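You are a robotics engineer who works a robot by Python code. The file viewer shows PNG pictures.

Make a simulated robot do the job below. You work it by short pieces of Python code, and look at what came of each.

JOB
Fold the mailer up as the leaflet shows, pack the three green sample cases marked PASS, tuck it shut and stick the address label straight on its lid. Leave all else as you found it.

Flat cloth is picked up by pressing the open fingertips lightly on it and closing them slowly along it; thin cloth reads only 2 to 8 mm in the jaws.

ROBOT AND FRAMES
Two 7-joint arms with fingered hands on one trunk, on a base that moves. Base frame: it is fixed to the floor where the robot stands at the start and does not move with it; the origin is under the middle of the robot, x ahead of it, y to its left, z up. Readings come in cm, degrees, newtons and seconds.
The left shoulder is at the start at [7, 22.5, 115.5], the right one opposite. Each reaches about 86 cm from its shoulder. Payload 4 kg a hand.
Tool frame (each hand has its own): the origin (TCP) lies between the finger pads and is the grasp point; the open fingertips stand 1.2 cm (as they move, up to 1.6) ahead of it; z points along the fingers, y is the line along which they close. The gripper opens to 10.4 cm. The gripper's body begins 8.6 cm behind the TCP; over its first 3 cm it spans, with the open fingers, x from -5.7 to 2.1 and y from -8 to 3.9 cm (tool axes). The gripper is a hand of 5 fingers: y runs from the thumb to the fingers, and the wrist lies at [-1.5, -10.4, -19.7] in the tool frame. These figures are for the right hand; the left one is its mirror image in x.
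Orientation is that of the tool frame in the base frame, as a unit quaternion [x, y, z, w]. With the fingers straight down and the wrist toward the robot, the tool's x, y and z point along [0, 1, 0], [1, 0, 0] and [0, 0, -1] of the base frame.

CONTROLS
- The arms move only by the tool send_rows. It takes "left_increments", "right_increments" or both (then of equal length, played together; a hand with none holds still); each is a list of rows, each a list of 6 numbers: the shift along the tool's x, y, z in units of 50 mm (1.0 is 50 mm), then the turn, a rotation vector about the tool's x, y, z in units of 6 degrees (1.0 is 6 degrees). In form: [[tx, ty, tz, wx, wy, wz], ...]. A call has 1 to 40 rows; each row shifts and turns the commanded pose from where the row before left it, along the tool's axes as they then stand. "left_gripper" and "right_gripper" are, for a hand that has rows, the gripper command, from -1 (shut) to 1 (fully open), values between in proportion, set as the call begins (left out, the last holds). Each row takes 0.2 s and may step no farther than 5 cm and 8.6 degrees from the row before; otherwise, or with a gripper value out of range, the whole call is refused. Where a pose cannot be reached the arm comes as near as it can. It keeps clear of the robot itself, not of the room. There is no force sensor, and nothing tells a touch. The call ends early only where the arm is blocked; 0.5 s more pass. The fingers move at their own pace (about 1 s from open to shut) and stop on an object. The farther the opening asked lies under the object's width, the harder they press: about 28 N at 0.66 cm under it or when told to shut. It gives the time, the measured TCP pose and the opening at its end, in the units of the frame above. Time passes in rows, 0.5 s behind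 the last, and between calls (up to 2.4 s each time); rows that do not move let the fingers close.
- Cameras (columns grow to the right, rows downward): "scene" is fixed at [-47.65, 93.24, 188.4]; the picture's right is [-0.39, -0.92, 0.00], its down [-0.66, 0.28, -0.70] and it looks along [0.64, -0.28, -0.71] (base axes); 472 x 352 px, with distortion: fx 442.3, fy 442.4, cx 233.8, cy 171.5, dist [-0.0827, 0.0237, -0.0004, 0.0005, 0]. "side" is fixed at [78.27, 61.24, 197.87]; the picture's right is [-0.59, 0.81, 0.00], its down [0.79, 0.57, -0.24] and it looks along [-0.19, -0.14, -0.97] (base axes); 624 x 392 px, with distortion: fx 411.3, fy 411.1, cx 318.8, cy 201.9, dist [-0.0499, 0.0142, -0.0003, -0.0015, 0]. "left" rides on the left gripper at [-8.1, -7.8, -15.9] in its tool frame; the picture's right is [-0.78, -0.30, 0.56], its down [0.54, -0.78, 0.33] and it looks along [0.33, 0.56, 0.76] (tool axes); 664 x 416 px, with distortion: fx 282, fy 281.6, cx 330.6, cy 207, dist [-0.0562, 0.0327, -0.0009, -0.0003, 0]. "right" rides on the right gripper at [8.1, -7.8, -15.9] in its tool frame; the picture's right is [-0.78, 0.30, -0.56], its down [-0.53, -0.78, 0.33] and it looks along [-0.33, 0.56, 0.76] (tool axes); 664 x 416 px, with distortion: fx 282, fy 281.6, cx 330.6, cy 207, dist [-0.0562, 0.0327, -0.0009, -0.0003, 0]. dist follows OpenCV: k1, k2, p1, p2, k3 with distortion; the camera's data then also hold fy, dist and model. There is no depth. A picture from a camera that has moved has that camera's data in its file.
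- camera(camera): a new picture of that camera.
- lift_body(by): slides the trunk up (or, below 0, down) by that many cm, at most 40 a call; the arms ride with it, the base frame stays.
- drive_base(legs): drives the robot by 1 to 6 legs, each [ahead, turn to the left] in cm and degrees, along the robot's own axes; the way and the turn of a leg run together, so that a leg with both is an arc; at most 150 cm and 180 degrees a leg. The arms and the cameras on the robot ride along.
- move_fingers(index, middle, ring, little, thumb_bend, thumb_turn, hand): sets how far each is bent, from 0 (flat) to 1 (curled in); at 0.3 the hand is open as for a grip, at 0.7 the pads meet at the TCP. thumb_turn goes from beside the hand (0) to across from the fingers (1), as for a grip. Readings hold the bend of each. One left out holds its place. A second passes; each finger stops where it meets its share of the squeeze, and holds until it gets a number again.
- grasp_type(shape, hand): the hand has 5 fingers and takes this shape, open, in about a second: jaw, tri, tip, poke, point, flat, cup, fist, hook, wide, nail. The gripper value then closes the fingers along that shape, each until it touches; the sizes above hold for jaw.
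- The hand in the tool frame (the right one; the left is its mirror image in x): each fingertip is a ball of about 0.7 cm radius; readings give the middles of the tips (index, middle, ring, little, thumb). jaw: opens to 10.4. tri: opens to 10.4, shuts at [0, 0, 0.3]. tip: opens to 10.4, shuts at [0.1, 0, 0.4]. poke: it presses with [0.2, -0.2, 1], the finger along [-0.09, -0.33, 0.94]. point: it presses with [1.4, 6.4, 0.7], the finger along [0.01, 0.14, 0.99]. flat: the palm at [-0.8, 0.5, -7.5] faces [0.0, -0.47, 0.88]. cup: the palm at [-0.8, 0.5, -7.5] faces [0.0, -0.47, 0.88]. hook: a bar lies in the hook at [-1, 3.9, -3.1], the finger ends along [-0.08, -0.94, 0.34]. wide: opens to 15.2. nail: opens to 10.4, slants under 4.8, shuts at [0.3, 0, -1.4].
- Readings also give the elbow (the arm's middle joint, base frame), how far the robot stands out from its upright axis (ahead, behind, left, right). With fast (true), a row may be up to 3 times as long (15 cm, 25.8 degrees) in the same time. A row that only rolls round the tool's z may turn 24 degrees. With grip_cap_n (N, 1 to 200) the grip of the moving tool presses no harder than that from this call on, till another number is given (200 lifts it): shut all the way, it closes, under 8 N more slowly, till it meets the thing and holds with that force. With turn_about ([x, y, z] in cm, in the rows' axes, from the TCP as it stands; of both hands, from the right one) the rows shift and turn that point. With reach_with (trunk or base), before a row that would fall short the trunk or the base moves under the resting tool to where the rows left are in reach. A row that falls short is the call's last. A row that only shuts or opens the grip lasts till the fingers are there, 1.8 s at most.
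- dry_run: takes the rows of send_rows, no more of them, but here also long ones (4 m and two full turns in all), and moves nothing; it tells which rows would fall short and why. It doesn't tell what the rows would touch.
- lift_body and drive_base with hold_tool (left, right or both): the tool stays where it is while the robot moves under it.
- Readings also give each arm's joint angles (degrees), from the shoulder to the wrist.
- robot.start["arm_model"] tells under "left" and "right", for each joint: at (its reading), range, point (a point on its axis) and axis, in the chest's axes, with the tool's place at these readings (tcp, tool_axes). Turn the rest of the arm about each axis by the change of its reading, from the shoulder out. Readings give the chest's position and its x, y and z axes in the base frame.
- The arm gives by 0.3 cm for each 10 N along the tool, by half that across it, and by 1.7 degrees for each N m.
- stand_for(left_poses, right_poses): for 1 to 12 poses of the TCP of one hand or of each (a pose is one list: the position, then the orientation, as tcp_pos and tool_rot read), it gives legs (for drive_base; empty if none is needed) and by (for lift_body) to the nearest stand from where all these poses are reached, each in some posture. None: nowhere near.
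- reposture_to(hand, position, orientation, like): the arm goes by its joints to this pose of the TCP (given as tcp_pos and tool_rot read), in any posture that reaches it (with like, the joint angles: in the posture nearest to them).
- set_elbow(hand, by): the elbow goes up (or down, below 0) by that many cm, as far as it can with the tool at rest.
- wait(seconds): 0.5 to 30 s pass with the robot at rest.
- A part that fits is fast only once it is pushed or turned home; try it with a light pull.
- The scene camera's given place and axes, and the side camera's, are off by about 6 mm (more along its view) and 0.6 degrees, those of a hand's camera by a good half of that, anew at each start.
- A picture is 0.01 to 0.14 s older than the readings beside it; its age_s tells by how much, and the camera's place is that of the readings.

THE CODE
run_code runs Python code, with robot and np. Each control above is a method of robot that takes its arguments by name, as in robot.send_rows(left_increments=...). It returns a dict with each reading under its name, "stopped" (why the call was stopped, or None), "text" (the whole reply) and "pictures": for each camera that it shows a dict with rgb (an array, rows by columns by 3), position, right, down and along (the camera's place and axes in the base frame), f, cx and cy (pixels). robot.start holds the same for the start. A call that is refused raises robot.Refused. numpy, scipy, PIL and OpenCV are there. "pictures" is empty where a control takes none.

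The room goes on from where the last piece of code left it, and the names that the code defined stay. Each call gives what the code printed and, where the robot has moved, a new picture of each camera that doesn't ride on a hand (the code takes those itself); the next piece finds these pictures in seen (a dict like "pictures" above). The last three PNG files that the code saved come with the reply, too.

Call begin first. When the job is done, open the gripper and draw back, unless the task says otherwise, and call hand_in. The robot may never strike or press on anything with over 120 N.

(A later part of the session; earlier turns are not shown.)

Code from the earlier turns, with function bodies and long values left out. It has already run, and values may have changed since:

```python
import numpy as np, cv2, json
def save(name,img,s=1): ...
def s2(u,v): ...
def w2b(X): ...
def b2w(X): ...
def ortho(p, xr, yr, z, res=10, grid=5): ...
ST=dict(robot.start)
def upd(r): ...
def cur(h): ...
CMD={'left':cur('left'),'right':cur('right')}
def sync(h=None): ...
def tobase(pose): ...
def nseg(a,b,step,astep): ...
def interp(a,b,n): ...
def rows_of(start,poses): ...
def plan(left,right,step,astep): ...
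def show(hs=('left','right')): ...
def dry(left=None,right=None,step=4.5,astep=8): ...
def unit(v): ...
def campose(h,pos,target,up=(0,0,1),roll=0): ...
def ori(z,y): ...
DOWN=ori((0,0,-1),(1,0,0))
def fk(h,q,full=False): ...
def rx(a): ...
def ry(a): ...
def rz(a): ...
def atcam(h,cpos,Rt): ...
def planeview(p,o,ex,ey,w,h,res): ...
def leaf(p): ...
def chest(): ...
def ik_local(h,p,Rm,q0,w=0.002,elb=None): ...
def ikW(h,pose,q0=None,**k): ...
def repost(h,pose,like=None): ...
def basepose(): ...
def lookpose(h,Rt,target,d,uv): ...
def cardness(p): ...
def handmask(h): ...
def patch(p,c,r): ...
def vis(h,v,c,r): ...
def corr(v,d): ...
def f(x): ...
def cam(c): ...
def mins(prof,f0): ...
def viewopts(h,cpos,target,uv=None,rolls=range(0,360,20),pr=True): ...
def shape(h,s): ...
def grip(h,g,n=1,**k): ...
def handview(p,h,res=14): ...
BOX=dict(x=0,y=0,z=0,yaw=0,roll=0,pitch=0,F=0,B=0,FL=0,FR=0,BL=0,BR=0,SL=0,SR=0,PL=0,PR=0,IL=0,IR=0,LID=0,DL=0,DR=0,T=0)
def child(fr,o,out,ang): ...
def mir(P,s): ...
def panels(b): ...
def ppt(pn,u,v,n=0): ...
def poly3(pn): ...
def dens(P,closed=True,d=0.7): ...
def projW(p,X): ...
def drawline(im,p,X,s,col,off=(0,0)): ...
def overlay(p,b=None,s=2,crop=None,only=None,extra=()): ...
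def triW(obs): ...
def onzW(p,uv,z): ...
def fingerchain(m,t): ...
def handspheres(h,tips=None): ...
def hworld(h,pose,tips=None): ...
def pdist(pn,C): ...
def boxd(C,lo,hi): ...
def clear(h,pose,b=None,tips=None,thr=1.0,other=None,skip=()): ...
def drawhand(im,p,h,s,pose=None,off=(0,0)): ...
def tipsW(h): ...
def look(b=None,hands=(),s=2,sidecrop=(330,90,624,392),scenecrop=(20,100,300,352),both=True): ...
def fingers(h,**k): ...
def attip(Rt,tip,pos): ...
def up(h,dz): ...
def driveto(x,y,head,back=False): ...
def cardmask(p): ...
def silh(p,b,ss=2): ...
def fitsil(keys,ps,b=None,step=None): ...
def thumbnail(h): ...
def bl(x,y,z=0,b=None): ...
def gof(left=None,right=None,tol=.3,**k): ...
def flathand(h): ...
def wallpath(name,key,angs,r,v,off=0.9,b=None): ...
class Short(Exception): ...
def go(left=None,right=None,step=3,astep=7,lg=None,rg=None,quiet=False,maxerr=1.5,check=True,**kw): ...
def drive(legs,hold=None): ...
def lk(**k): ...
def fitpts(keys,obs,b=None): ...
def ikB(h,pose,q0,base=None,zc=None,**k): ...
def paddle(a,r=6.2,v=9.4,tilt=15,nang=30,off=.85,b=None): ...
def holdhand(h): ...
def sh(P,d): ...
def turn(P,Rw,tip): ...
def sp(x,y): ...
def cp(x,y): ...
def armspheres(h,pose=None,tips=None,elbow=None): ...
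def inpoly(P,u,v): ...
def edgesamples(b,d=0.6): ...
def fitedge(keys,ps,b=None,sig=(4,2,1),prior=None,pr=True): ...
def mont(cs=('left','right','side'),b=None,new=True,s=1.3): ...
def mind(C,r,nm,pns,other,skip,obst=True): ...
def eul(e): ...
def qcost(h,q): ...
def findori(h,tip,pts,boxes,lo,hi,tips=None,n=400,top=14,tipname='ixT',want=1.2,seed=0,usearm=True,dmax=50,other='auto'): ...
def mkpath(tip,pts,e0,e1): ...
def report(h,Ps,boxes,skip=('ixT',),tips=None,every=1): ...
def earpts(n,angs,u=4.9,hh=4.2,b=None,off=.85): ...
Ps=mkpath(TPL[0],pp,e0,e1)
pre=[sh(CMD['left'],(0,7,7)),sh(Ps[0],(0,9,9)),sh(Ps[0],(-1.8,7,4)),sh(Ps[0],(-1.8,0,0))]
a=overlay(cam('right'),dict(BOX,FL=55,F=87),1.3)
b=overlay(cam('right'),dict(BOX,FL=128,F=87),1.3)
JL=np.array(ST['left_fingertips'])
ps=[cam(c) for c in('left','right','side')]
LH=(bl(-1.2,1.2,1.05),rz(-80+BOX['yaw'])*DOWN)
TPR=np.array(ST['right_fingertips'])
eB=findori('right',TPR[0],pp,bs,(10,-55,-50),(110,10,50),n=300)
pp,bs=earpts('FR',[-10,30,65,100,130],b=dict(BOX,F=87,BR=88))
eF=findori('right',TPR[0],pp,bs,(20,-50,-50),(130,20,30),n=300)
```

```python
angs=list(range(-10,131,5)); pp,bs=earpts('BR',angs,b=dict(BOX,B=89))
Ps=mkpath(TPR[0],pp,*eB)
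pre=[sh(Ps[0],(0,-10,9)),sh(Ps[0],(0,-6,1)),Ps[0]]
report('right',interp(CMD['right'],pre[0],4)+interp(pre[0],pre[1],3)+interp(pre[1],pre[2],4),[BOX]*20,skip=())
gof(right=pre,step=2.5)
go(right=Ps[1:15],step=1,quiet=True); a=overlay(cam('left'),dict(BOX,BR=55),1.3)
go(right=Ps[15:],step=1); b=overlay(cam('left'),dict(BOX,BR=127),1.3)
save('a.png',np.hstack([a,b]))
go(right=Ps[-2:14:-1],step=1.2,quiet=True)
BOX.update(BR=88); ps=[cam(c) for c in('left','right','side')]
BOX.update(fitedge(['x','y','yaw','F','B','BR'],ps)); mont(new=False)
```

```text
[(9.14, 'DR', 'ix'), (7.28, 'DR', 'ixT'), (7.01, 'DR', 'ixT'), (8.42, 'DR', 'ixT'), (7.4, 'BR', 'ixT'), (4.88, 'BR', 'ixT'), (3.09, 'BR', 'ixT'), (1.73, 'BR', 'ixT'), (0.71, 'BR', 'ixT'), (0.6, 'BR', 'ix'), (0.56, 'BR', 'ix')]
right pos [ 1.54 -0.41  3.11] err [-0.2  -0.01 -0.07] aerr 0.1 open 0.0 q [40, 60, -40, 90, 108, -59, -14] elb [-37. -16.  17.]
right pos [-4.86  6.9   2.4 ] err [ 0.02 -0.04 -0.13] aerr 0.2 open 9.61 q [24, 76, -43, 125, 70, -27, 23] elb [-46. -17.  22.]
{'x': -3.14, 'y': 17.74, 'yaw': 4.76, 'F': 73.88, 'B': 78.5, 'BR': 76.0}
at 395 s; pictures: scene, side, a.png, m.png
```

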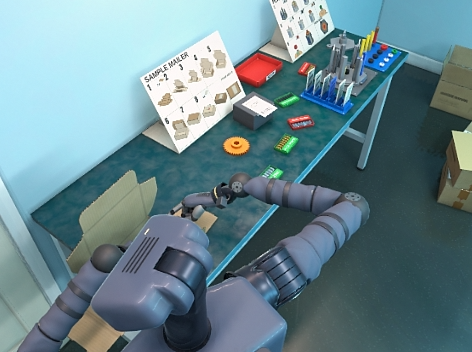

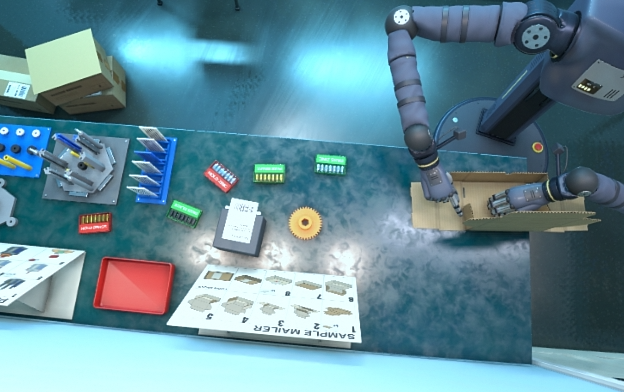

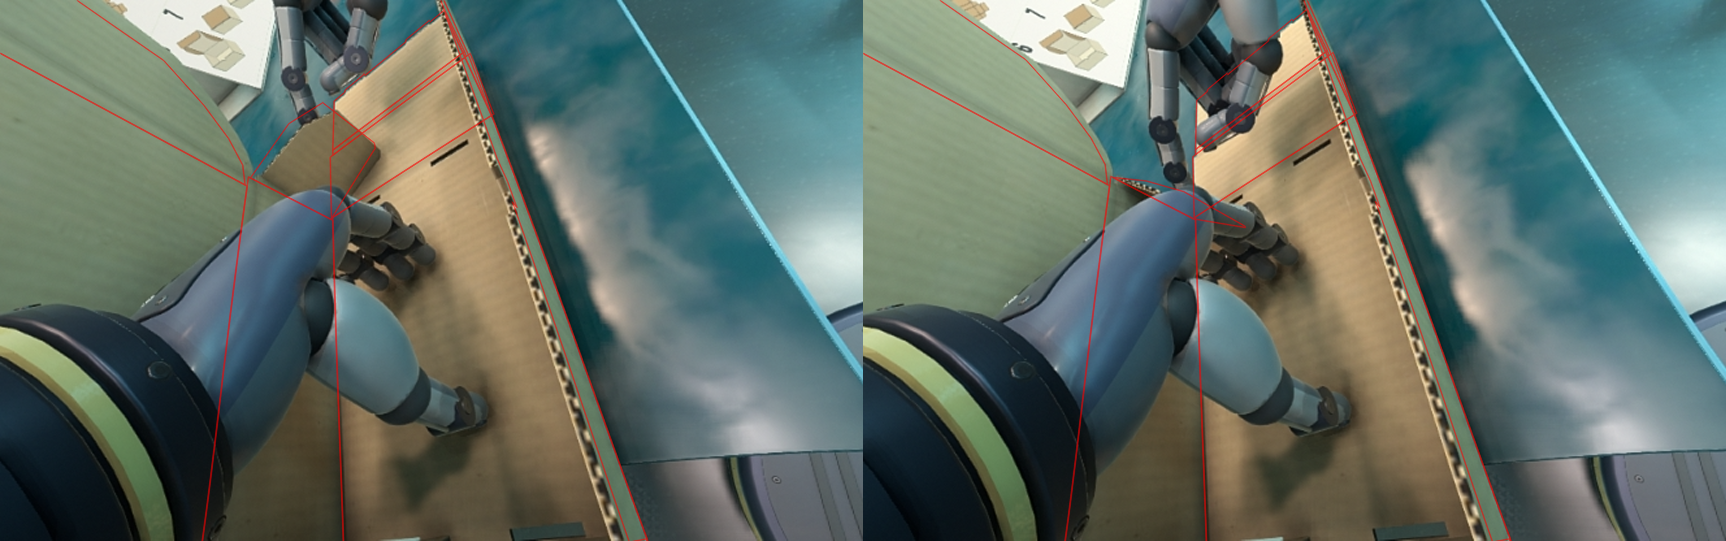

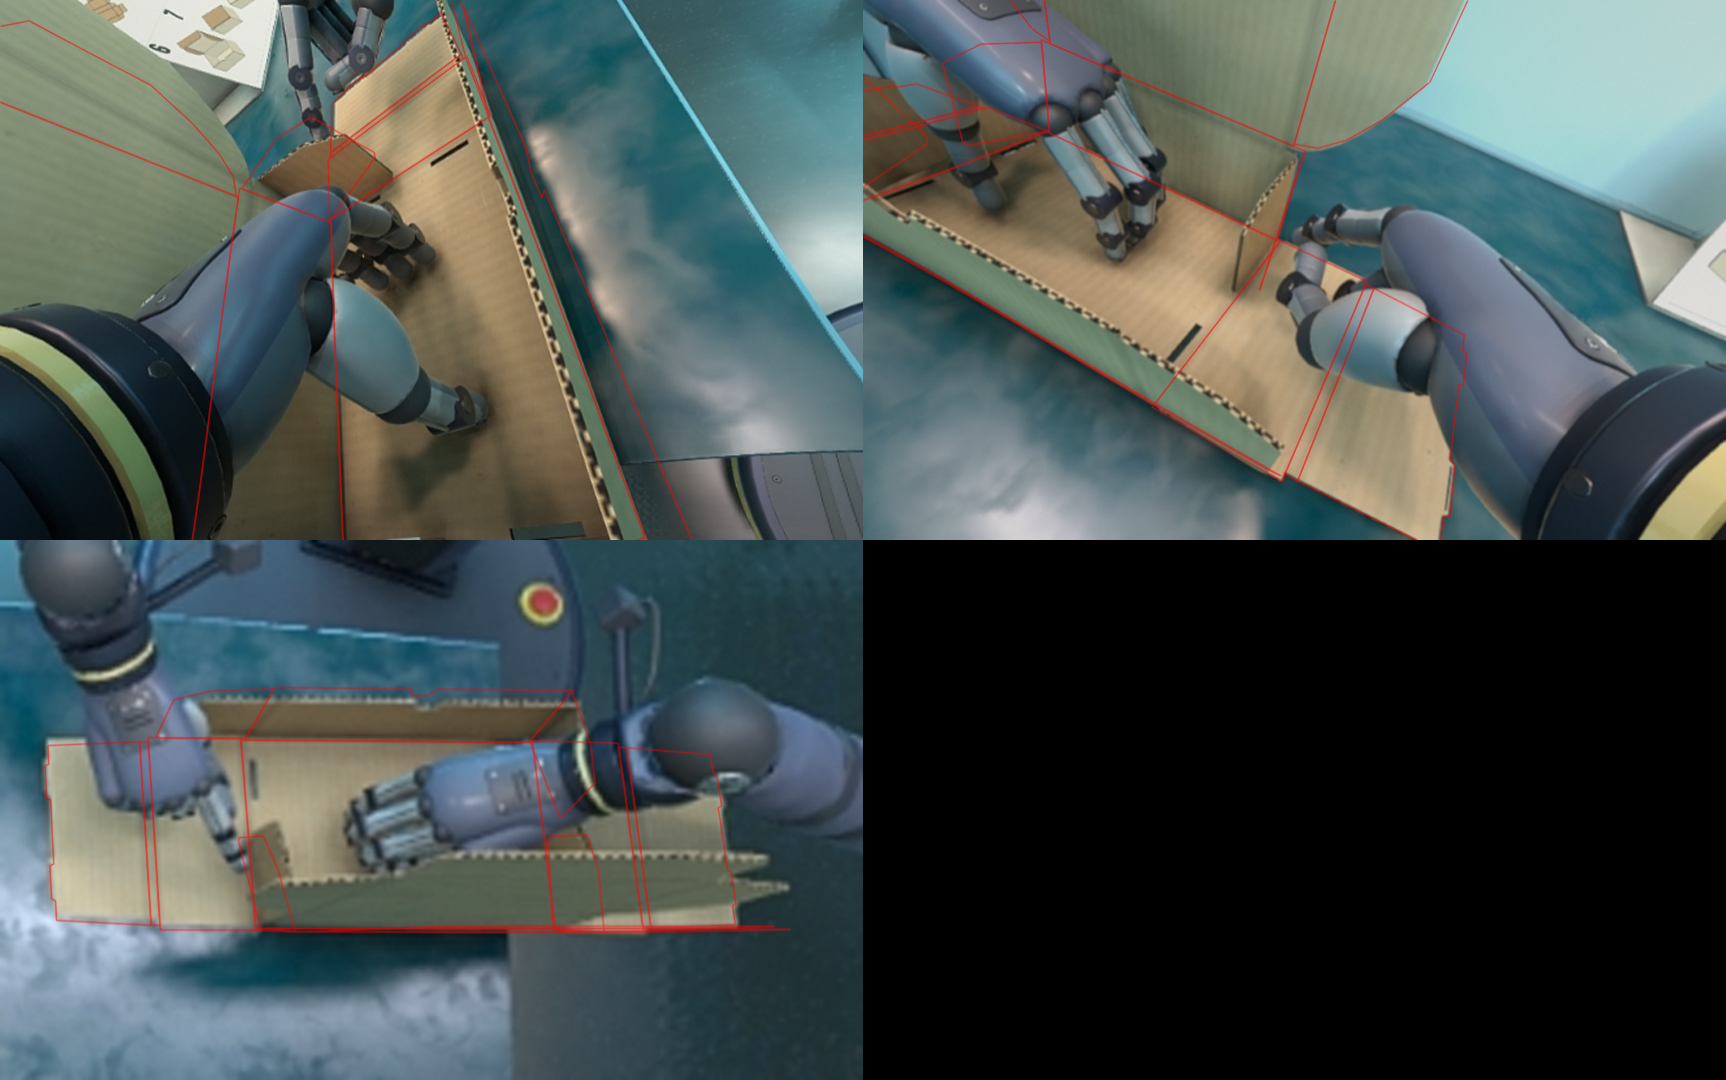

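```python
BOX.update(F=85,B=87,BR=90); BOX.update(fitedge(['x','y','yaw','F','B','BR'],ps,sig=(1.3,1)))
pp,bs=earpts('FR',[-10,30,65,100,130],b=dict(BOX,F=88))
eF=findori('right',TPR[0],pp,bs,(20,-50,-30),(110,0,50),n=400,seed=2)
angs=list(range(-10,131,5)); pp,bs=earpts('FR',angs,b=dict(BOX,F=88))
Ps=mkpath(TPR[0],pp,*eF)
pre=[sh(CMD['right'],(0,-4,8)),sh(Ps[0],(-1,-5,9)),sh(Ps[0],(-1.2,-3,2)),sh(Ps[0],(-.8,0,0))]
report('right',interp(CMD['right'],pre[0],4)+interp(pre[0],pre[1],4)+interp(pre[1],pre[2],3)+interp(pre[2],pre[3],3),[BOX]*20,skip=())
report('right',Ps,bs,skip=('ixT','ix'),every=4)
dry(right=pre+Ps[::3])
```

```text
{'x': -3.24, 'y': 17.74, 'yaw': 4.37, 'F': 85.0, 'B': 87.26, 'BR': 89.62}
(np.float64(1.03), np.float64(0.12), array([ 29., -27.,   9.]), array([ 41., -27.,  31.]), [[14, 104, -58, 119, 22, 30, 50], [32, 84, -59, 104, -20, 42, 97], [38, 74, -62, 99, -27, 54, 108]])
(np.float64(1.06), np.float64(0.12), array([ 62., -31., -23.]), array([ 99., -37.,  -6.]), [[20, 99, -61, 112, 15, 39, 25], [48, 73, -68, 87, -22, 65, 63], [58, 55, -74, 72, -29, 87, 70]])
(np.float64(1.9), np.float64(0.13), array([ 55., -41.,  -2.]), array([ 56., -21.,  11.]), [[-4, 26, 33, 99, 105, -98, -74], [9, 30, 20, 96, 96, -98, -63], [12, 30, 11, 104, 91, -100, -49]])
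(np.float64(2.02), np.float64(0.08), array([ 41., -33.,  18.]), array([ 55., -20.,  20.]), [[-4, 31, 30, 100, 104, -98, -56], [11, 33, 16, 93, 98, -101, -51], [15, 32, 7, 98, 94, -103, -45]])
[(3.14, 'BR', 'ixT'), (3.87, 'DR', 'ix'), (3.88, 'DR', 'ix'), (4.02, 'DR', 'ixT'), (7.37, 'DR', 'ixT'), (7.95, 'FR', 'ixT'), (7.28, 'FR', 'ixT'), (8.05, 'FR', 'ixT'), (5.81, 'FR', 'ixT'), (3.75, 'FR', 'ixT'), (2.23, 'FR', 'ixT'), (1.76, 'FR', 'ixT'), (1.58, 'FR', 'ixT'), (1.43, 'FR', 'ixT')]
[(4.03, 'table', 'li'), (3.73, 'FR', 'thT'), (3.44, 'IR', 'li'), (3.09, 'IR', 'li'), (2.78, 'IR', 'li'), (2.46, 'IR', 'li'), (2.1, 'FR', 'thT'), (1.08, 'FR', 'th')]
every row is in reach
right fingertips at the last pose, as now bent (base frame): [[27.3, 80.7, 85.1], [29.4, 71.5, 85.3], [30.9, 70.9, 84.8], [32.1, 70.6, 84.6], [27.0, 76.5, 85.9]]
at 395 s; pictures: scene, side
```

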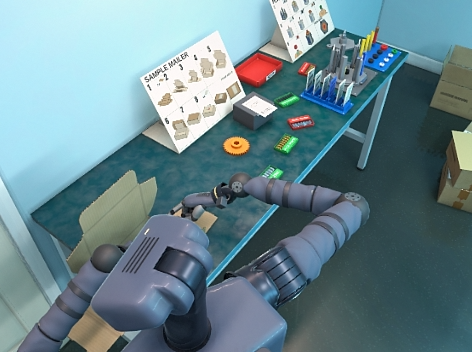

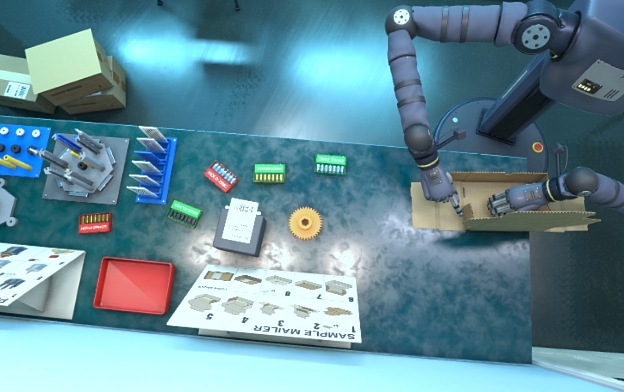

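```python
gof(right=pre,step=2.5)
go(right=Ps[:15],step=1,quiet=True); a=overlay(cam('left'),dict(BOX,FR=55),1.3)
go(right=Ps[15:],step=1); b=overlay(cam('left'),dict(BOX,FR=127),1.3)
save('a.png',np.hstack([a,b]))
go(right=Ps[-2:14:-1],step=1.2,quiet=True)
go(right=[sh(CMD['right'],(0,-3,9)),(np.array([-10,-6,20.]),rz(60)*DOWN)],step=3)
BOX.update(FR=86); ps=[cam(c) for c in('left','right','side')]
BOX.update(fitedge(['x','y','yaw','F','B','BR','FR','FL','BL'],ps,sig=(1.5,1))); mont(new=False)
```

```text
right pos [-16.04  -2.67   1.37] err [-0.07 -0.11 -0.14] aerr 0.3 open 0.0 q [81, 104, -114, 119, 165, -29, -97] elb [-56. -15.  30.]
right hand would fall short: row 10, 11, 12, 13, 14, 15 (row 10: joint 3, 5 at its end (1 is at the shoulder); short by 0.5 cm and 1.0 degrees; another posture of the arm reaches the last pose; with reach_with the robot looks for a place from which the rows are in reach)
right fingertips at the last pose, as now bent (base frame): [[29.8, 75.9, 85.0], [30.1, 66.6, 86.0], [31.6, 65.7, 85.8], [32.7, 65.2, 85.8], [28.6, 72.0, 86.0]]
Traceback (most recent call last):
  File "code70", line 3, in <module>
    go(right=Ps[:15],step=1,quiet=True); a=overlay(cam('left'),dict(BOX,FR=55),1.3)
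    ~~^^^^^^^^^^^^^^^^^^^^^^^^^^^^^^^^^
  File "code36", line 11, in go
    if 'every row is in reach' not in d['text']: print(d['text']); raise Short('dry run')
                                                                   ^^^^^^^^^^^^^^^^^^^^^^
Short: dry run
at 399 s; pictures: scene, side
```

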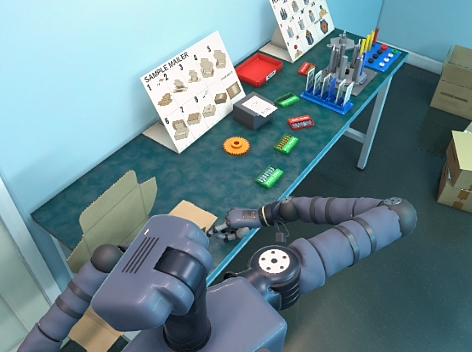

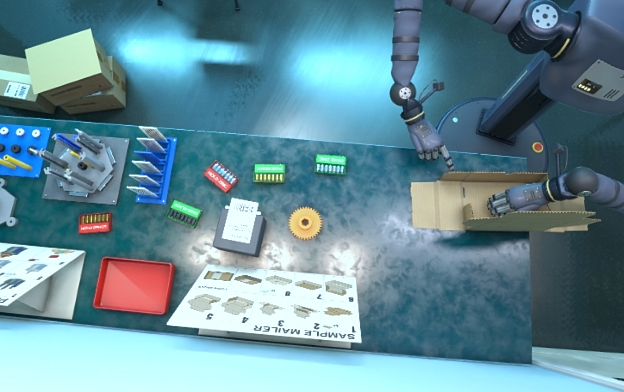

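```python
def elbow(h,by):
    r=upd(robot.set_elbow(hand=h,by=by)); print(r['stopped']); show([h])
elbow('right',-16)
dry(right=Ps)
```

```text
None
right pos [-16.05  -2.7    1.38] err [-0.08 -0.14 -0.13] aerr 0.1 open 0.0 q [132, 121, -146, 118, 123, -44, -63] elb [-60. -11.  18.]
right hand would fall short: row 10, 11, 12, 13, 14, 15, 17 (row 10: joint 3, 5 at its end (1 is at the shoulder); short by 0.5 cm and 1.0 degrees; another posture of the arm reaches the last pose; with reach_with the robot looks for a place from which the rows are in reach)
right fingertips at the last pose, as now bent (base frame): [[26.9, 80.8, 85.0], [29.2, 71.7, 85.2], [30.7, 71.1, 84.7], [31.9, 70.9, 84.5], [26.7, 76.7, 85.8]]
at 400 s; pictures: scene, side
```

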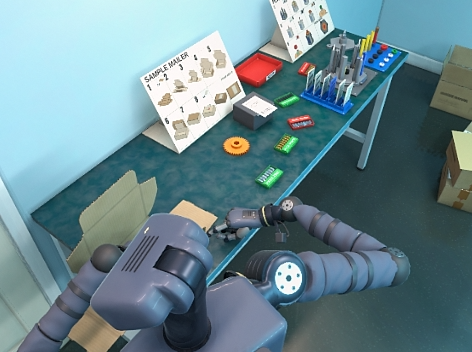

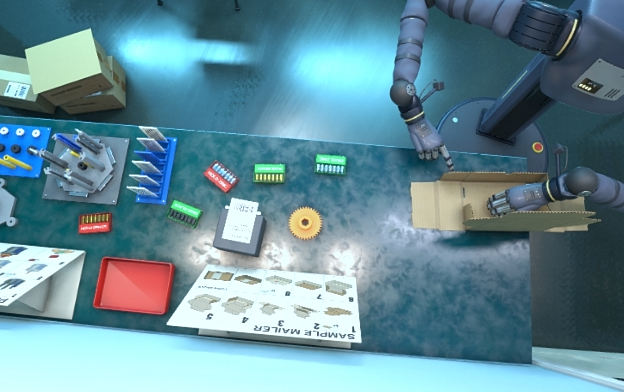

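```python
Pf=(np.array([-18,-16,20.]),eul((40,-20,10)))
gof(right=[sh(CMD['right'],(-1,-4,8)),Pf],step=3)
for q0 in([20,50,-10,100,100,-80,-30],[10,40,0,100,100,-85,-45]):
    q,e,el=ikB('right',Pf,q0,w=1e-3); print(q.round(0),e,el)
```

```text
right pos [-18.29 -16.    19.75] err [-0.29  0.   -0.25] aerr 0.4 open 0.0 q [133, 103, -115, 92, 136, -86, -56] elb [-54. -16.  26.]
[  11.   58.   39.   93.  112. -110.  -39.] 0.00018543671930565617 [-44.8  -14.51  14.09]
[   9.   59.   39.   93.  112. -109.  -40.] 0.00012968171494689846 [-45.24 -14.63  14.39]
at 403 s; pictures: scene, side
```

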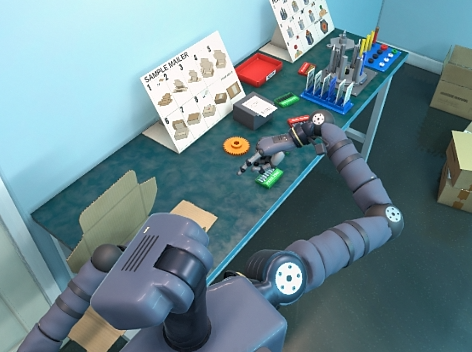

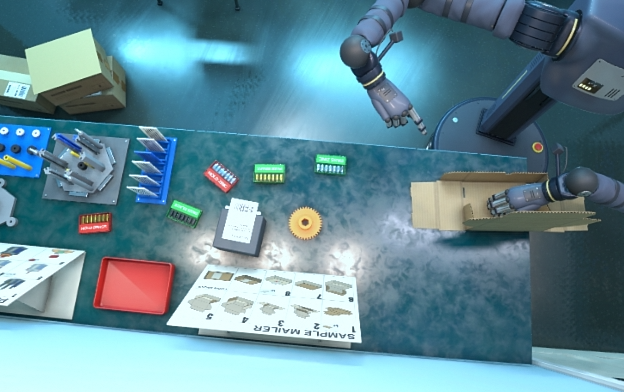

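```python
q,e,el=ikB('right',Pf,[35,85,-35,95,-50,85,125],w=1e-3); print(q.round(0),e,el)
repost('right',Pf,q)
pre=[sh(Ps[0],(-1,-5,9)),sh(Ps[0],(-1.2,-3,2)),sh(Ps[0],(-.8,0,0))]
dry(right=pre+Ps[::2])
```

```text
[ 48. 106. -52.  93. -22.  75. 107.] 0.00023891423440604827 [-54.74 -15.6   35.91]
right pos [-17.94 -15.94  19.98] err [0. 0. 0.] aerr 0.0 open 0.0 q [44, 106, -49, 92, -21, 75, 106] elb [-55. -16.  36.]
every row is in reach
right fingertips at the last pose, as now bent (base frame): [[26.9, 80.7, 85.1], [29.1, 71.6, 85.3], [30.6, 71.0, 84.8], [31.8, 70.8, 84.6], [26.6, 76.6, 85.9]]
at 408 s; pictures: scene, side
```

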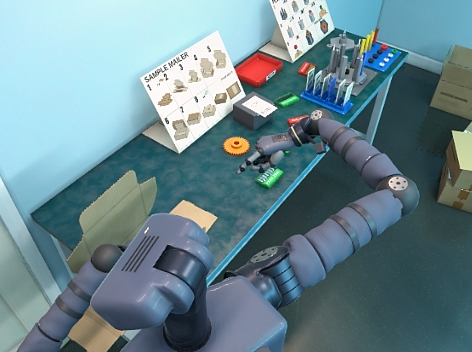

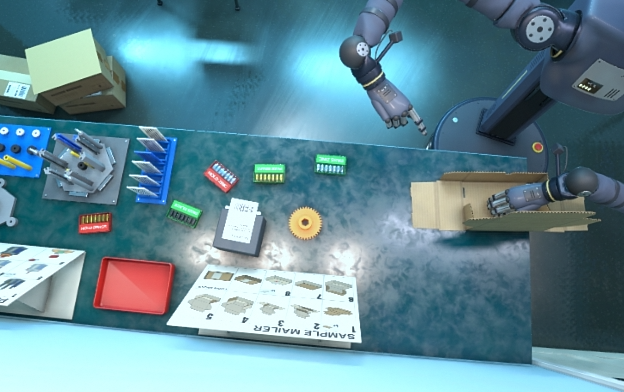

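```python
gof(right=pre,step=2.5)
go(right=Ps[:15],step=1,quiet=True); a=overlay(cam('left'),dict(BOX,FR=55),1.3)
go(right=Ps[15:],step=1); b=overlay(cam('left'),dict(BOX,FR=127),1.3)
save('a.png',np.hstack([a,b]))
go(right=Ps[-2:14:-1],step=1.2,quiet=True)
go(right=[sh(CMD['right'],(0,-3,9)),(np.array([-10,-6,20.]),rz(60)*DOWN)],step=3)
BOX.update(FR=86); ps=[cam(c) for c in('left','right','side')]
BOX.update(fitedge(['x','y','yaw','F','B','BR','FR','FL','BL'],ps,sig=(1.5,1))); mont(new=False)
```

```text
right pos [-16.11  -2.66   1.42] err [-0.13 -0.09 -0.09] aerr 0.5 open 0.0 q [50, 102, -89, 119, 1, 28, 69] elb [-54. -16.  33.]
right pos [-8.92  4.28  1.15] err [-0.17 -0.23 -0.1 ] aerr 0.5 open 0.0 q [58, 76, -85, 98, -19, 53, 103] elb [-42. -18.  24.]
right pos [-10.12  -6.15  19.98] err [-0.12 -0.15 -0.02] aerr 0.3 open 9.58 q [81, 80, -61, 104, -59, 85, 133] elb [-43. -19.  29.]
{'x': -3.33, 'y': 17.66, 'yaw': 4.32, 'F': 88.38, 'B': 86.14, 'BR': 86.43, 'FR': 86.19, 'FL': 87.12, 'BL': 91.63}
at 423 s; pictures: scene, side, a.png, m.png
```

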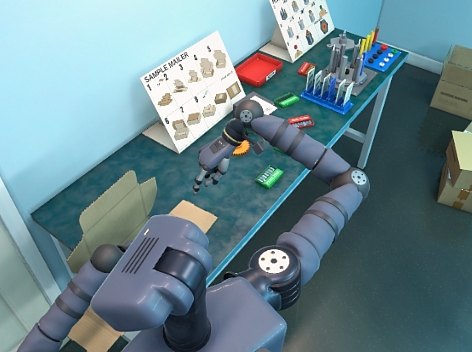

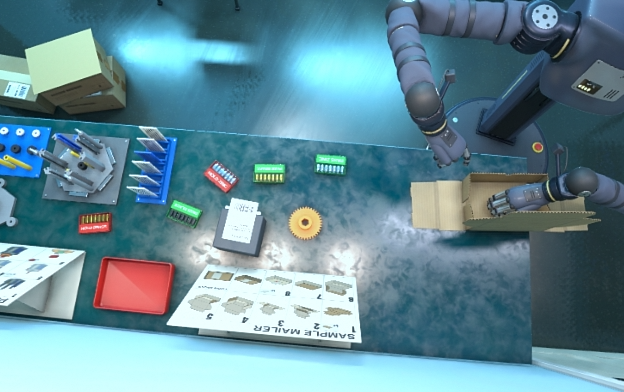

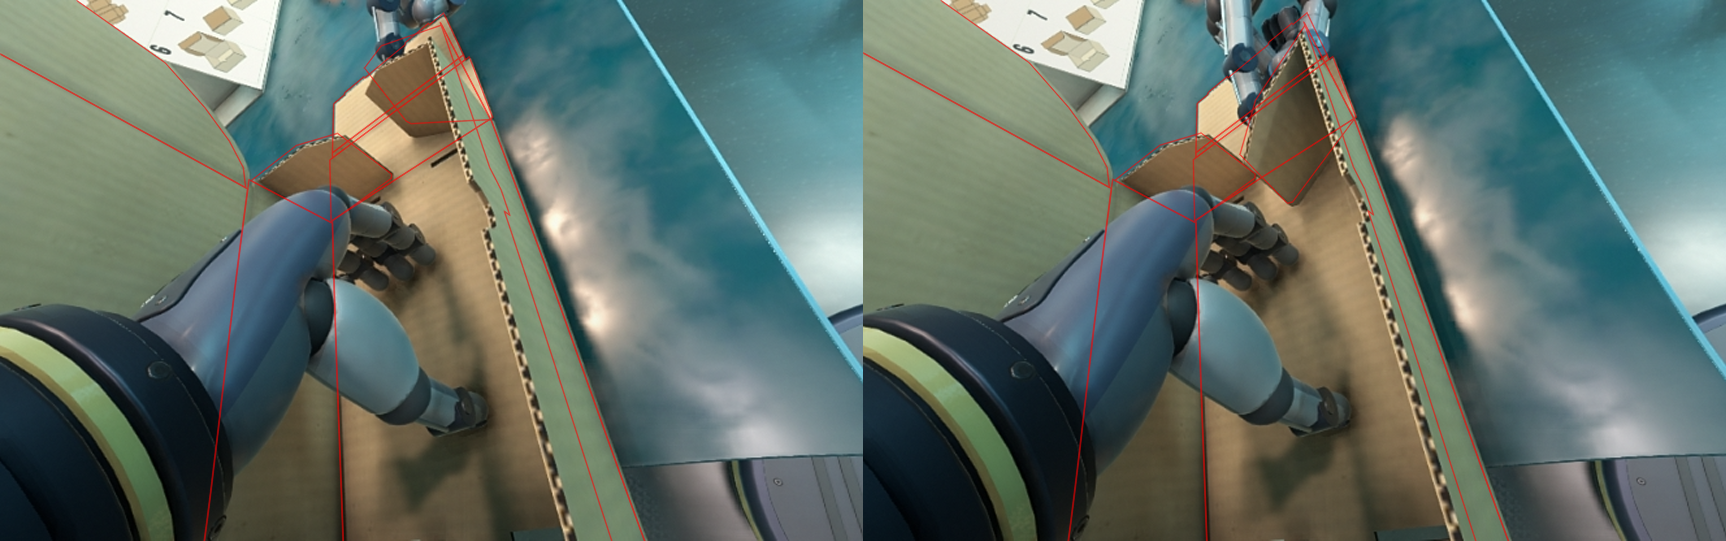

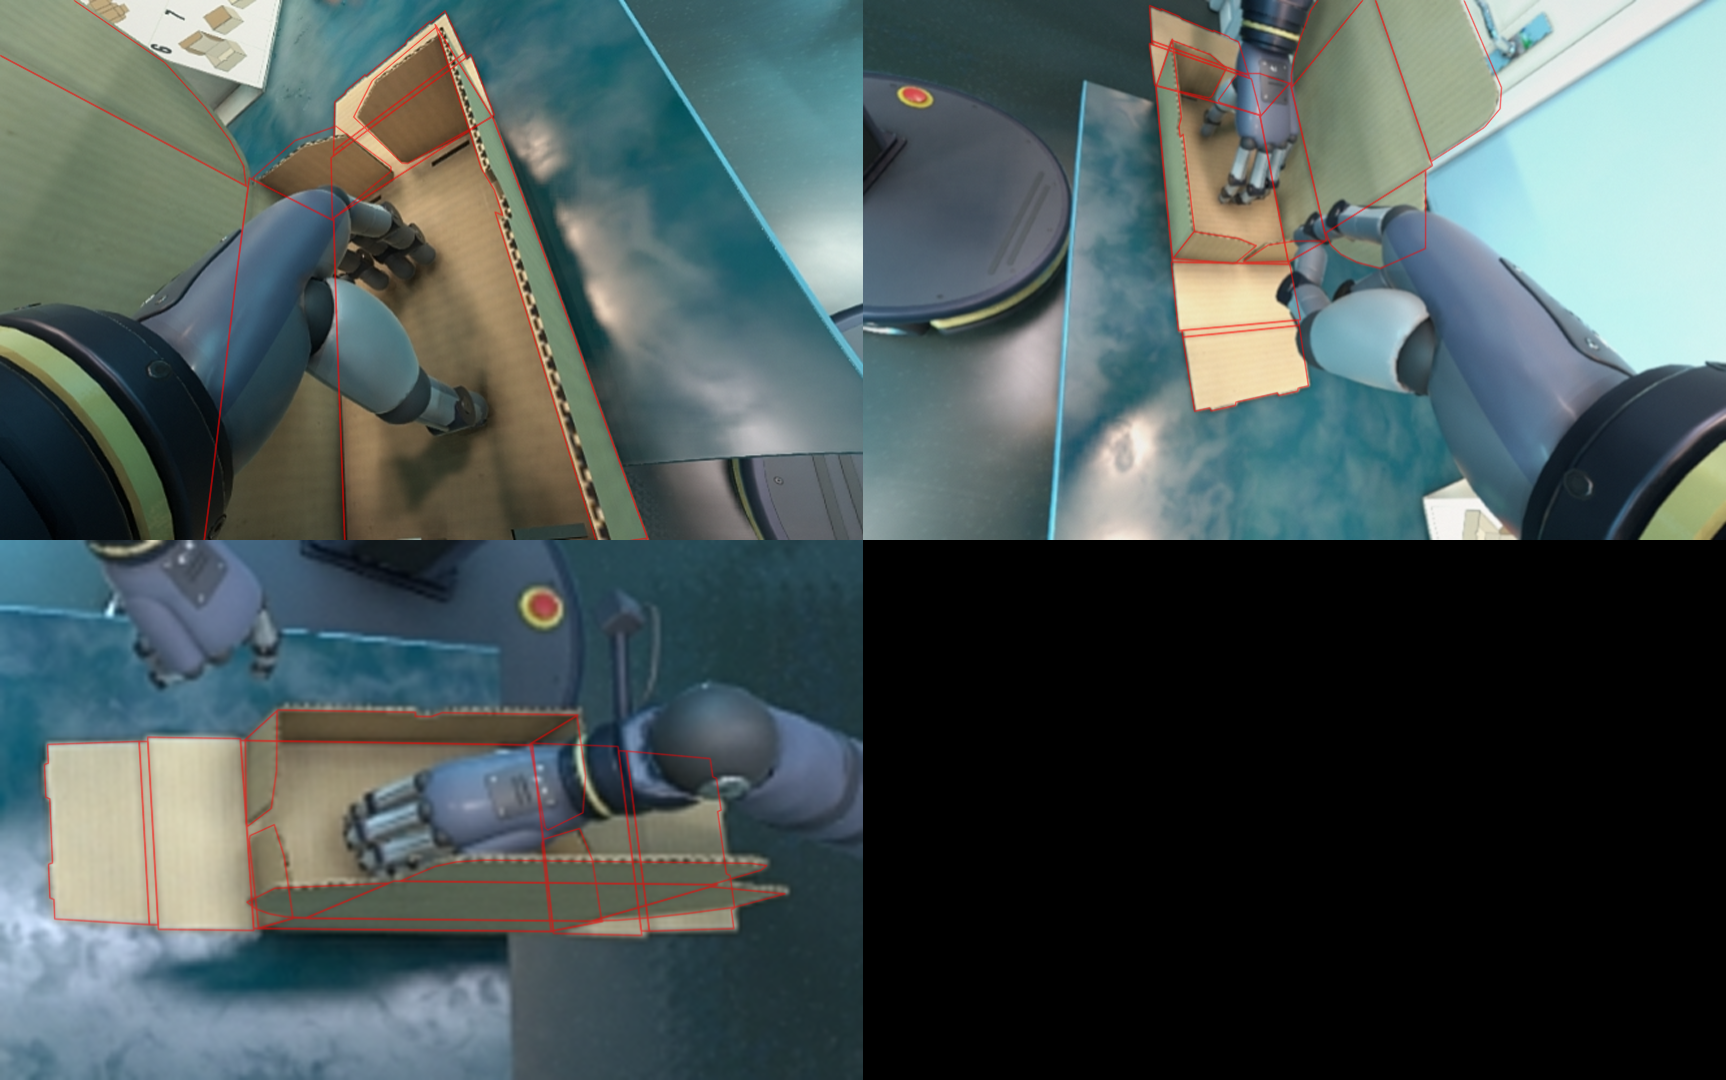

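```python
BOX.update(F=87.5)
go(left=[sh(CMD['left'],(0,0,3)),sh(CMD['left'],(0,3,12)),(np.array([-6,50,16.]),rz(-80)*ry(-15)*DOWN)],step=3)
shape('right','jaw'); grip('right',0.5,2)
RH4=(bl(-1.2,-4.2,1.05),rz(80+BOX['yaw'])*DOWN)
print(clear('right',RH4,BOX,thr=2.5,skip=('ixT','miT','riT','thT','ix','mi','ri')))
gof(right=[sh(RH4,(0,-1,12)),sh(RH4,(0,0,1.2))],step=2.5)
go(right=sh(RH4,(0,0,-.5)),step=.4); print(tipsW('right'))
def jawtips(h,o):
    t=np.array([(.6,o/2+.7,.35),(-1.1,o/2+.72,.4),(-2.75,o/2+.8,0),(-4.3,o/2+.8,-1.5),(0,-o/2-.75,.25)])
    if h=='left': t[:,0]*=-1
    return t
def rollpose(h,k,S,P,I,rt=4.3,rf=4.6,x=-1.3,b=None,minpitch=0,off=.85,o=None):
    b=dict(BOX if b is None else b); b.update({'S'+k:S,'P'+k:P,'I'+k:I}); pn=panels(b)
    ex=rz(b['yaw']).apply([1,0,0]); v=x*np.sign(pn['S'+k][0][2]@ex)
    T=ppt(pn['S'+k],7.22-rt,v,-off-.05); Fg=ppt(pn['I'+k],rf,v,-off)
    y=unit(Fg-T); oo=np.linalg.norm(Fg-T)-1.47 if o is None else o
    inw=rz(b['yaw']).apply([0,-1 if k=='L' else 1,0]); pitch=np.degrees(np.arctan2(y@inw,y[2])); pitch=max(pitch,minpitch); a=np.radians(pitch)
    y=np.sin(a)*inw+np.cos(a)*np.array([0,0,1.]); z=np.cos(a)*inw-np.sin(a)*np.array([0,0,1.])
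    Rt=ori(z,y); return (Fg-Rt.apply([0,oo/2+.72,.35]),Rt),oo,b,pitch
states=[(-8,0,0),(10,6,5),(35,15,13),(60,16,14),(80,16,14),(90,16,14),(90,30,28),(90,48,42),(90,65,55),(90,80,68),(90,90,80),(90,90,90)]
q=np.array(ST['left_joint angles']); oth=armspheres('right')
for s in states:
    P,o,b,pit=rollpose('left','L',*s,minpitch=10); q,e,el=ikB('left',P,q,w=1e-3)
    print(s,'o %.1f pitch %.0f'%(o,pit),q.round(0),round(e,1),el.round(0),clear('left',P,b,tips=jawtips('left',o),thr=.6,other=oth,skip=('ixT','miT','riT','thT')))
```

```text
left pos [-5.92 49.94 16.19] err [ 0.08 -0.06  0.19] aerr 0.5 open 7.91 q [0, 60, 22, 141, 104, -77, -17] elb [-22.  86.  14.]
{'table': ('th', 0.9), 'base': ('th', 0.7), 'B': ('li', 2.5), 'FR': ('th', 1.5), 'SR': ('th', 2.2)}
right pos [-4.33 13.2   2.03] err [-0.12 -0.18 -0.22] aerr 0.5 open 7.9 q [66, 53, -74, 108, -76, 67, 128] elb [-30. -15.  21.]
right pos [-4.41 13.32  1.02] err [-0.2  -0.07  0.47] aerr 0.4 open 7.87 q [65, 53, -74, 107, -77, 66, 127] elb [-30. -15.  21.]
[[-4.48 18.01  0.6 ]
 [-2.83 17.73  0.76]
 [-1.07 17.72  0.97]
 [ 0.32 17.54  2.45]
 [-4.87  8.65  0.72]]
(-8, 0, 0) o 8.1 pitch 10 [ -13.    2.   19.   83.  121.  -99. -106.] 0.0 [-35.  61.  -3.] {'IL': ('ri', -0.8)}
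(10, 6, 5) o 8.2 pitch 10 [-15.   1.  20.  95. 123. -95. -98.] 0.0 [-37.  61.  -2.] {'IL': ('ri', -0.4)}
(35, 15, 13) o 8.3 pitch 10 [-15.  -2.  17. 107. 120. -87. -89.] 0.0 [-37.  59.  -2.] {'IL': ('mi', 0.5)}
(60, 16, 14) o 8.3 pitch 10 [-14.  -5.  12. 113. 114. -81. -85.] 0.0 [-37.  57.  -3.] {}
(80, 16, 14) o 8.3 pitch 10 [-12.  -8.   7. 113. 109. -78. -85.] 0.0 [-36.  55.  -2.] {}
(90, 16, 14) o 8.3 pitch 16 [-11.  -8.   4. 116. 102. -75. -81.] 0.0 [-36.  55.  -3.] {}
(90, 30, 28) o 7.8 pitch 30 [ -9.  -5.   1. 123.  85. -73. -67.] 0.0 [-34.  56.  -3.] {}
(90, 48, 42) o 6.7 pitch 47 [ -3.  -3.  -4. 128.  66. -79. -51.] 0.0 [-31.  56.  -3.] {}
(90, 65, 55) o 5.2 pitch 63 [  5.  -1. -11. 130.  51. -89. -38.] 0.0 [-26.  56.  -3.] {}
(90, 80, 68) o 3.3 pitch 78 [  13.   -1.  -18.  128.   40. -102.  -29.] 0.0 [-22.  54.  -2.] {'FL': ('th', 0.6), 'SL': ('th', 0.6)}
(90, 90, 80) o 1.7 pitch 91 [  20.   -2.  -25.  125.   34. -112.  -23.] 0.0 [-18.  53.  -0.] {'FL': ('th', 0.5), 'SL': ('th', 0.5), 'IL': ('liT', 0.6)}
(90, 90, 90) o 1.0 pitch 97 [  24.    0.  -29.  123.   35. -115.  -19.] 0.0 [-16.  53.   0.] {'FL': ('th', 0.4), 'SL': ('th', 0.4), 'IL': ('liT', 0.5)}
at 433 s; pictures: scene, side
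```

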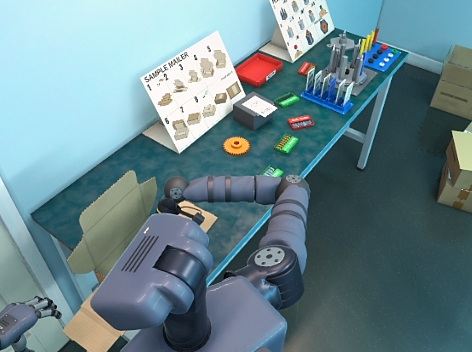

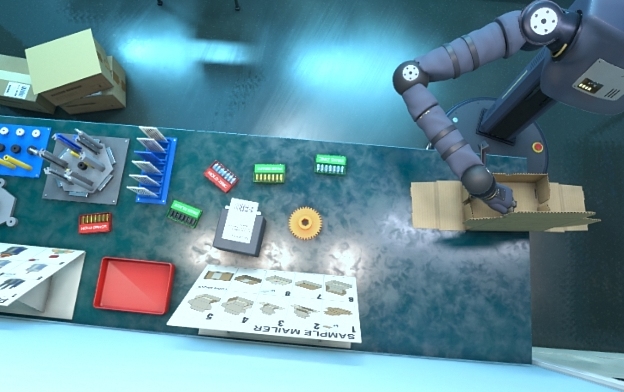

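```python
def gval(o): return float(np.clip(o/10.4*2-1,-1,1))
P0,o,b,_=rollpose('left','L',-8,0,0,minpitch=10)
ey=rz(BOX['yaw']).apply([0,1,0])
pre=[sh(rollpose('left','L',-8,0,0,minpitch=45)[0],ey*11+(0,0,10)),sh(P0,ey*7+(0,0,-1)),sh(P0,(0,0,-1.2))]
tl=jawtips('left',8.3)
report('left',interp(CMD['left'],pre[0],4)+interp(pre[0],pre[1],4)+interp(pre[1],pre[2],3),[BOX]*20,skip=(),tips=tl)
dry(left=pre+[rollpose('left','L',*s,minpitch=10)[0] for s in states])
```

```text
[(12.88, 'DL', 'li'), (13.41, 'IL', 'miT'), (11.94, 'IL', 'ixT'), (11.04, 'IL', 'ixT'), (8.44, 'IL', 'ixT'), (6.06, 'IL', 'ixT'), (4.27, 'IL', 'ixT'), (3.99, 'IL', 'ixT'), (2.33, 'IL', 'ixT'), (1.06, 'IL', 'mi'), (0.06, 'IL', 'li')]
every row is in reach
left fingertips at the last pose, as now bent (base frame): [[19.1, 93.9, 82.7], [20.5, 94.8, 82.7], [21.9, 95.7, 83.0], [23.3, 96.4, 84.4], [14.2, 101.7, 83.9]]
at 433 s; pictures: scene, side
```

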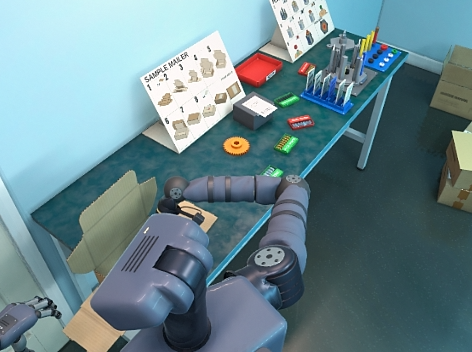

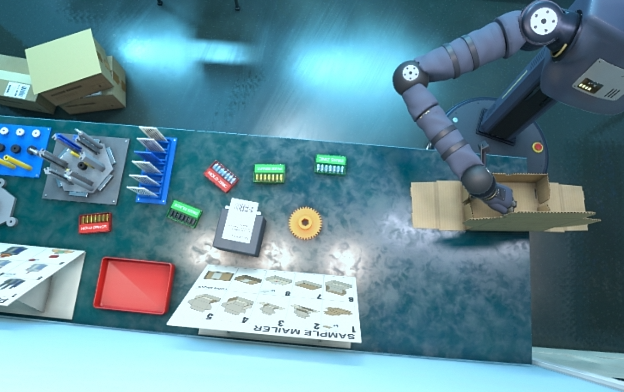

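```python
gof(left=pre[:2],step=2.5,lg=gval(8.3)); gof(left=pre[2],step=1.5)
def sts(a,b,n): return [tuple(np.array(a)+(np.array(b)-a)*i/n) for i in range(1,n+1)]
seq=sts((-8,0,0),(10,6,5),3)+sts((10,6,5),(35,15,13),4)+sts((35,15,13),(65,16,14),5)
go(left=[rollpose('left','L',*s,minpitch=10)[0] for s in seq],step=1)
print(tipsW('left'),tipsW('right')[[0,4]])
BOX.update(SL=65,PL=16,IL=14); ps=[cam(c) for c in('left','right','side')]
mont(new=False)
```

```text
left pos [-7.11 49.5  -8.01] err [-0.08  0.1   0.21] aerr 0.4 open 8.38 q [-15, 12, 17, 78, 132, -101, -108] elb [-35.  67.  -2.]
left pos [-6.56 42.42 -8.28] err [-0.05  0.01  0.14] aerr 0.4 open 8.38 q [-14, 12, 6, 81, 133, -91, -113] elb [-34.  66.  -2.]
left pos [-5.74 33.75  7.24] err [ 0.11 -0.06  0.09] aerr 0.4 open 8.38 q [-14, 13, -3, 113, 128, -63, -95] elb [-35.  66.  -2.]
[[-6.2  32.5  12.03]
 [-4.6  32.66 12.04]
 [-2.88 33.14 12.04]
 [-1.6  34.78 12.17]
 [-5.83 34.28  2.28]] [[-4.47 17.99  0.6 ]
 [-4.86  8.67  0.7 ]]
at 443 s; pictures: scene, side, m.png
```

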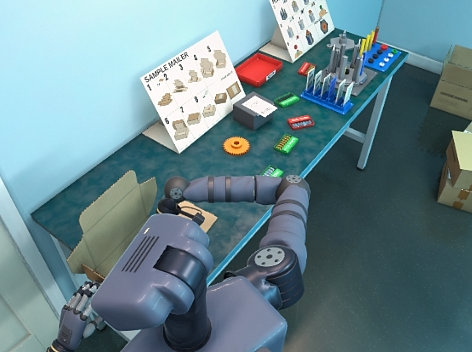

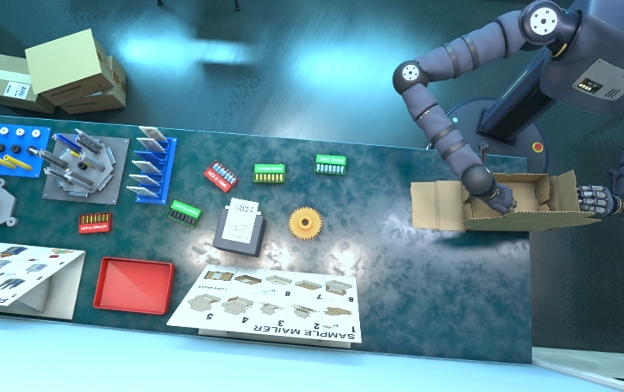

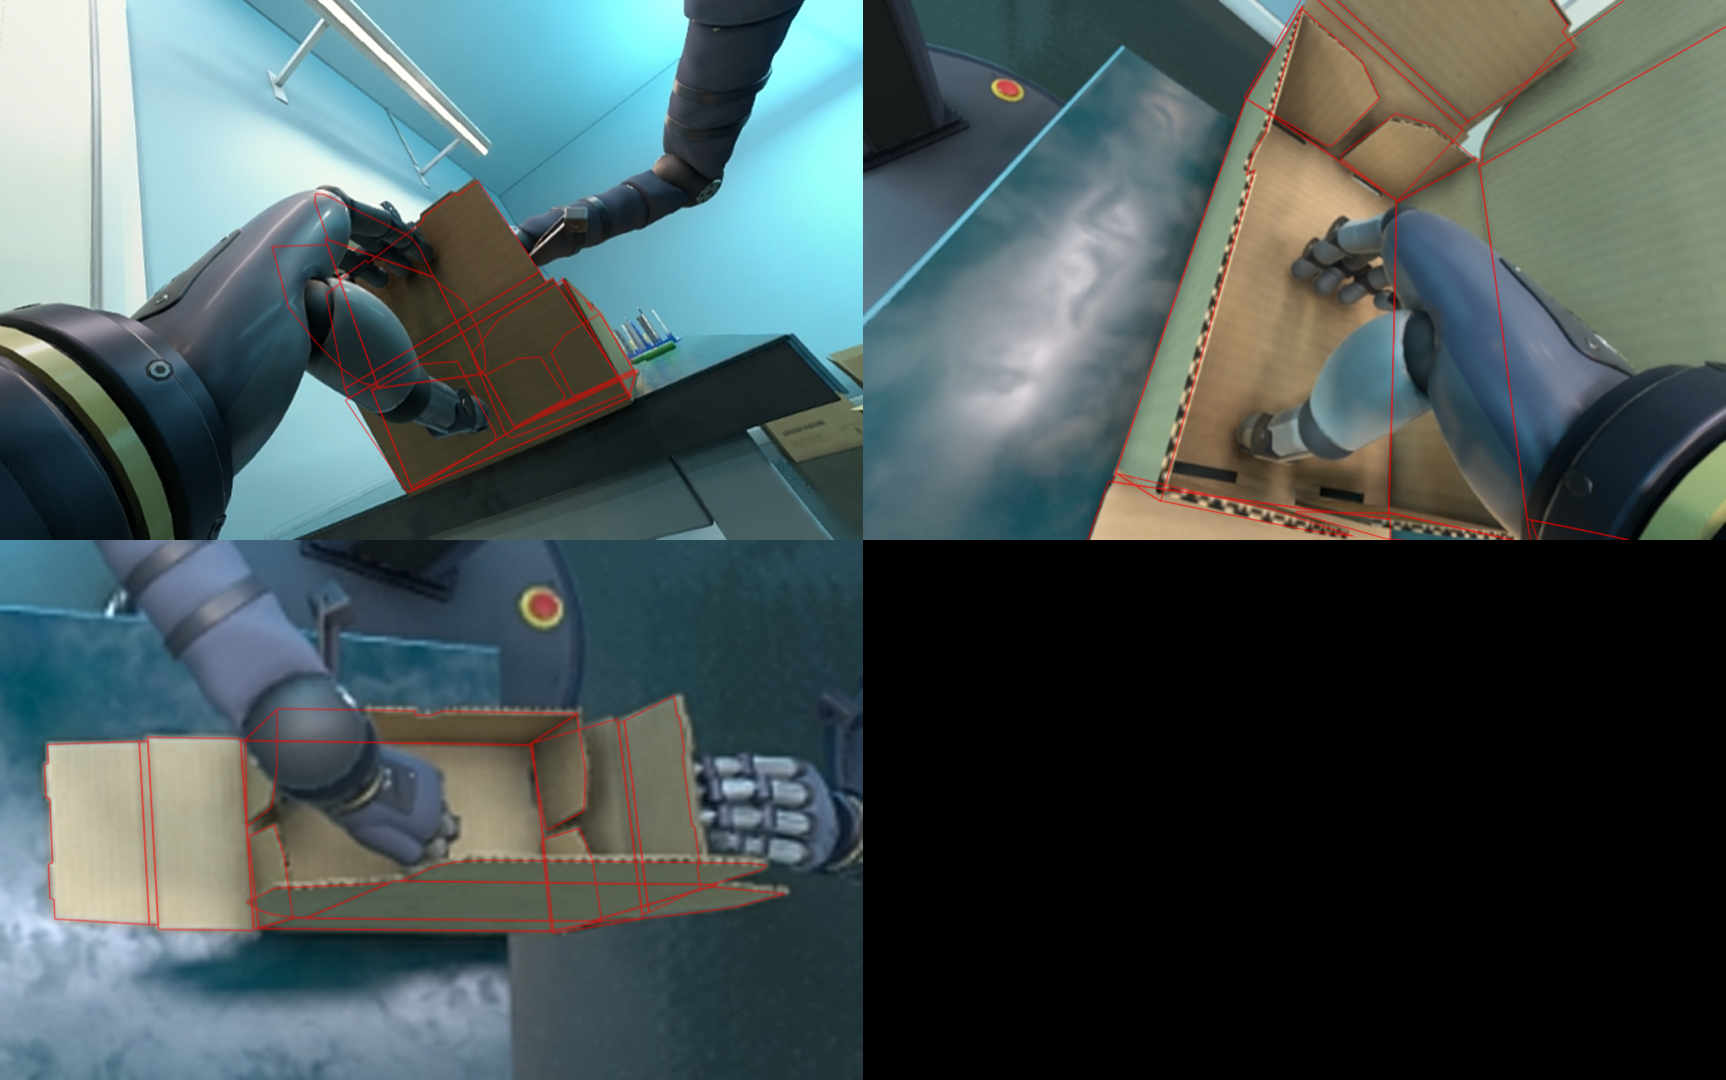

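```python
def roll(h,k,seq,minpitch=10,step=.8,setgrip=True,**kw):
    out=[rollpose(h,k,*s,minpitch=minpitch,**kw) for s in seq]
    g={h[0]+'g':gval(out[-1][1])} if setgrip else {}
    go(**{h:[o[0] for o in out]},step=step,astep=4,quiet=True,**g)
    BOX.update({'S'+k:seq[-1][0],'P'+k:seq[-1][1],'I'+k:seq[-1][2]})
    print(np.round(seq[-1]),'o want %.1f'%out[-1][1],'is',ST[h+'_opening'],'err',cur(h)[0]-CMD[h][0],np.round(ST[h+'_joint angles']).astype(int).tolist())
roll('left','L',sts((65,16,14),(89,16,14),4),setgrip=False)
a=overlay(cam('right'),BOX,1.3)
roll('left','L',sts((89,16,14),(89,30,28),3))
roll('left','L',sts((89,30,28),(89,40,35),2))
roll('left','L',sts((89,40,35),(89,48,42),2))
save('a.png',a); mont()
```

```text
[89. 16. 14.] o want 8.3 is 8.34 err [-0.02  0.14  0.16] [-9, 14, -11, 115, 121, -53, -91]
[89. 30. 28.] o want 7.8 is 8.1 err [0.14 0.17 0.16] [-4, 24, -18, 122, 104, -42, -70]
[89. 40. 35.] o want 7.3 is 4.5 err [0.01 0.21 0.37] [2, 30, -24, 126, 89, -39, -52]
[89. 48. 42.] o want 6.7 is 6.06 err [0.06 0.11 0.2 ] [7, 31, -27, 128, 76, -43, -38]
at 450 s; pictures: scene, side, a.png, m.png
```

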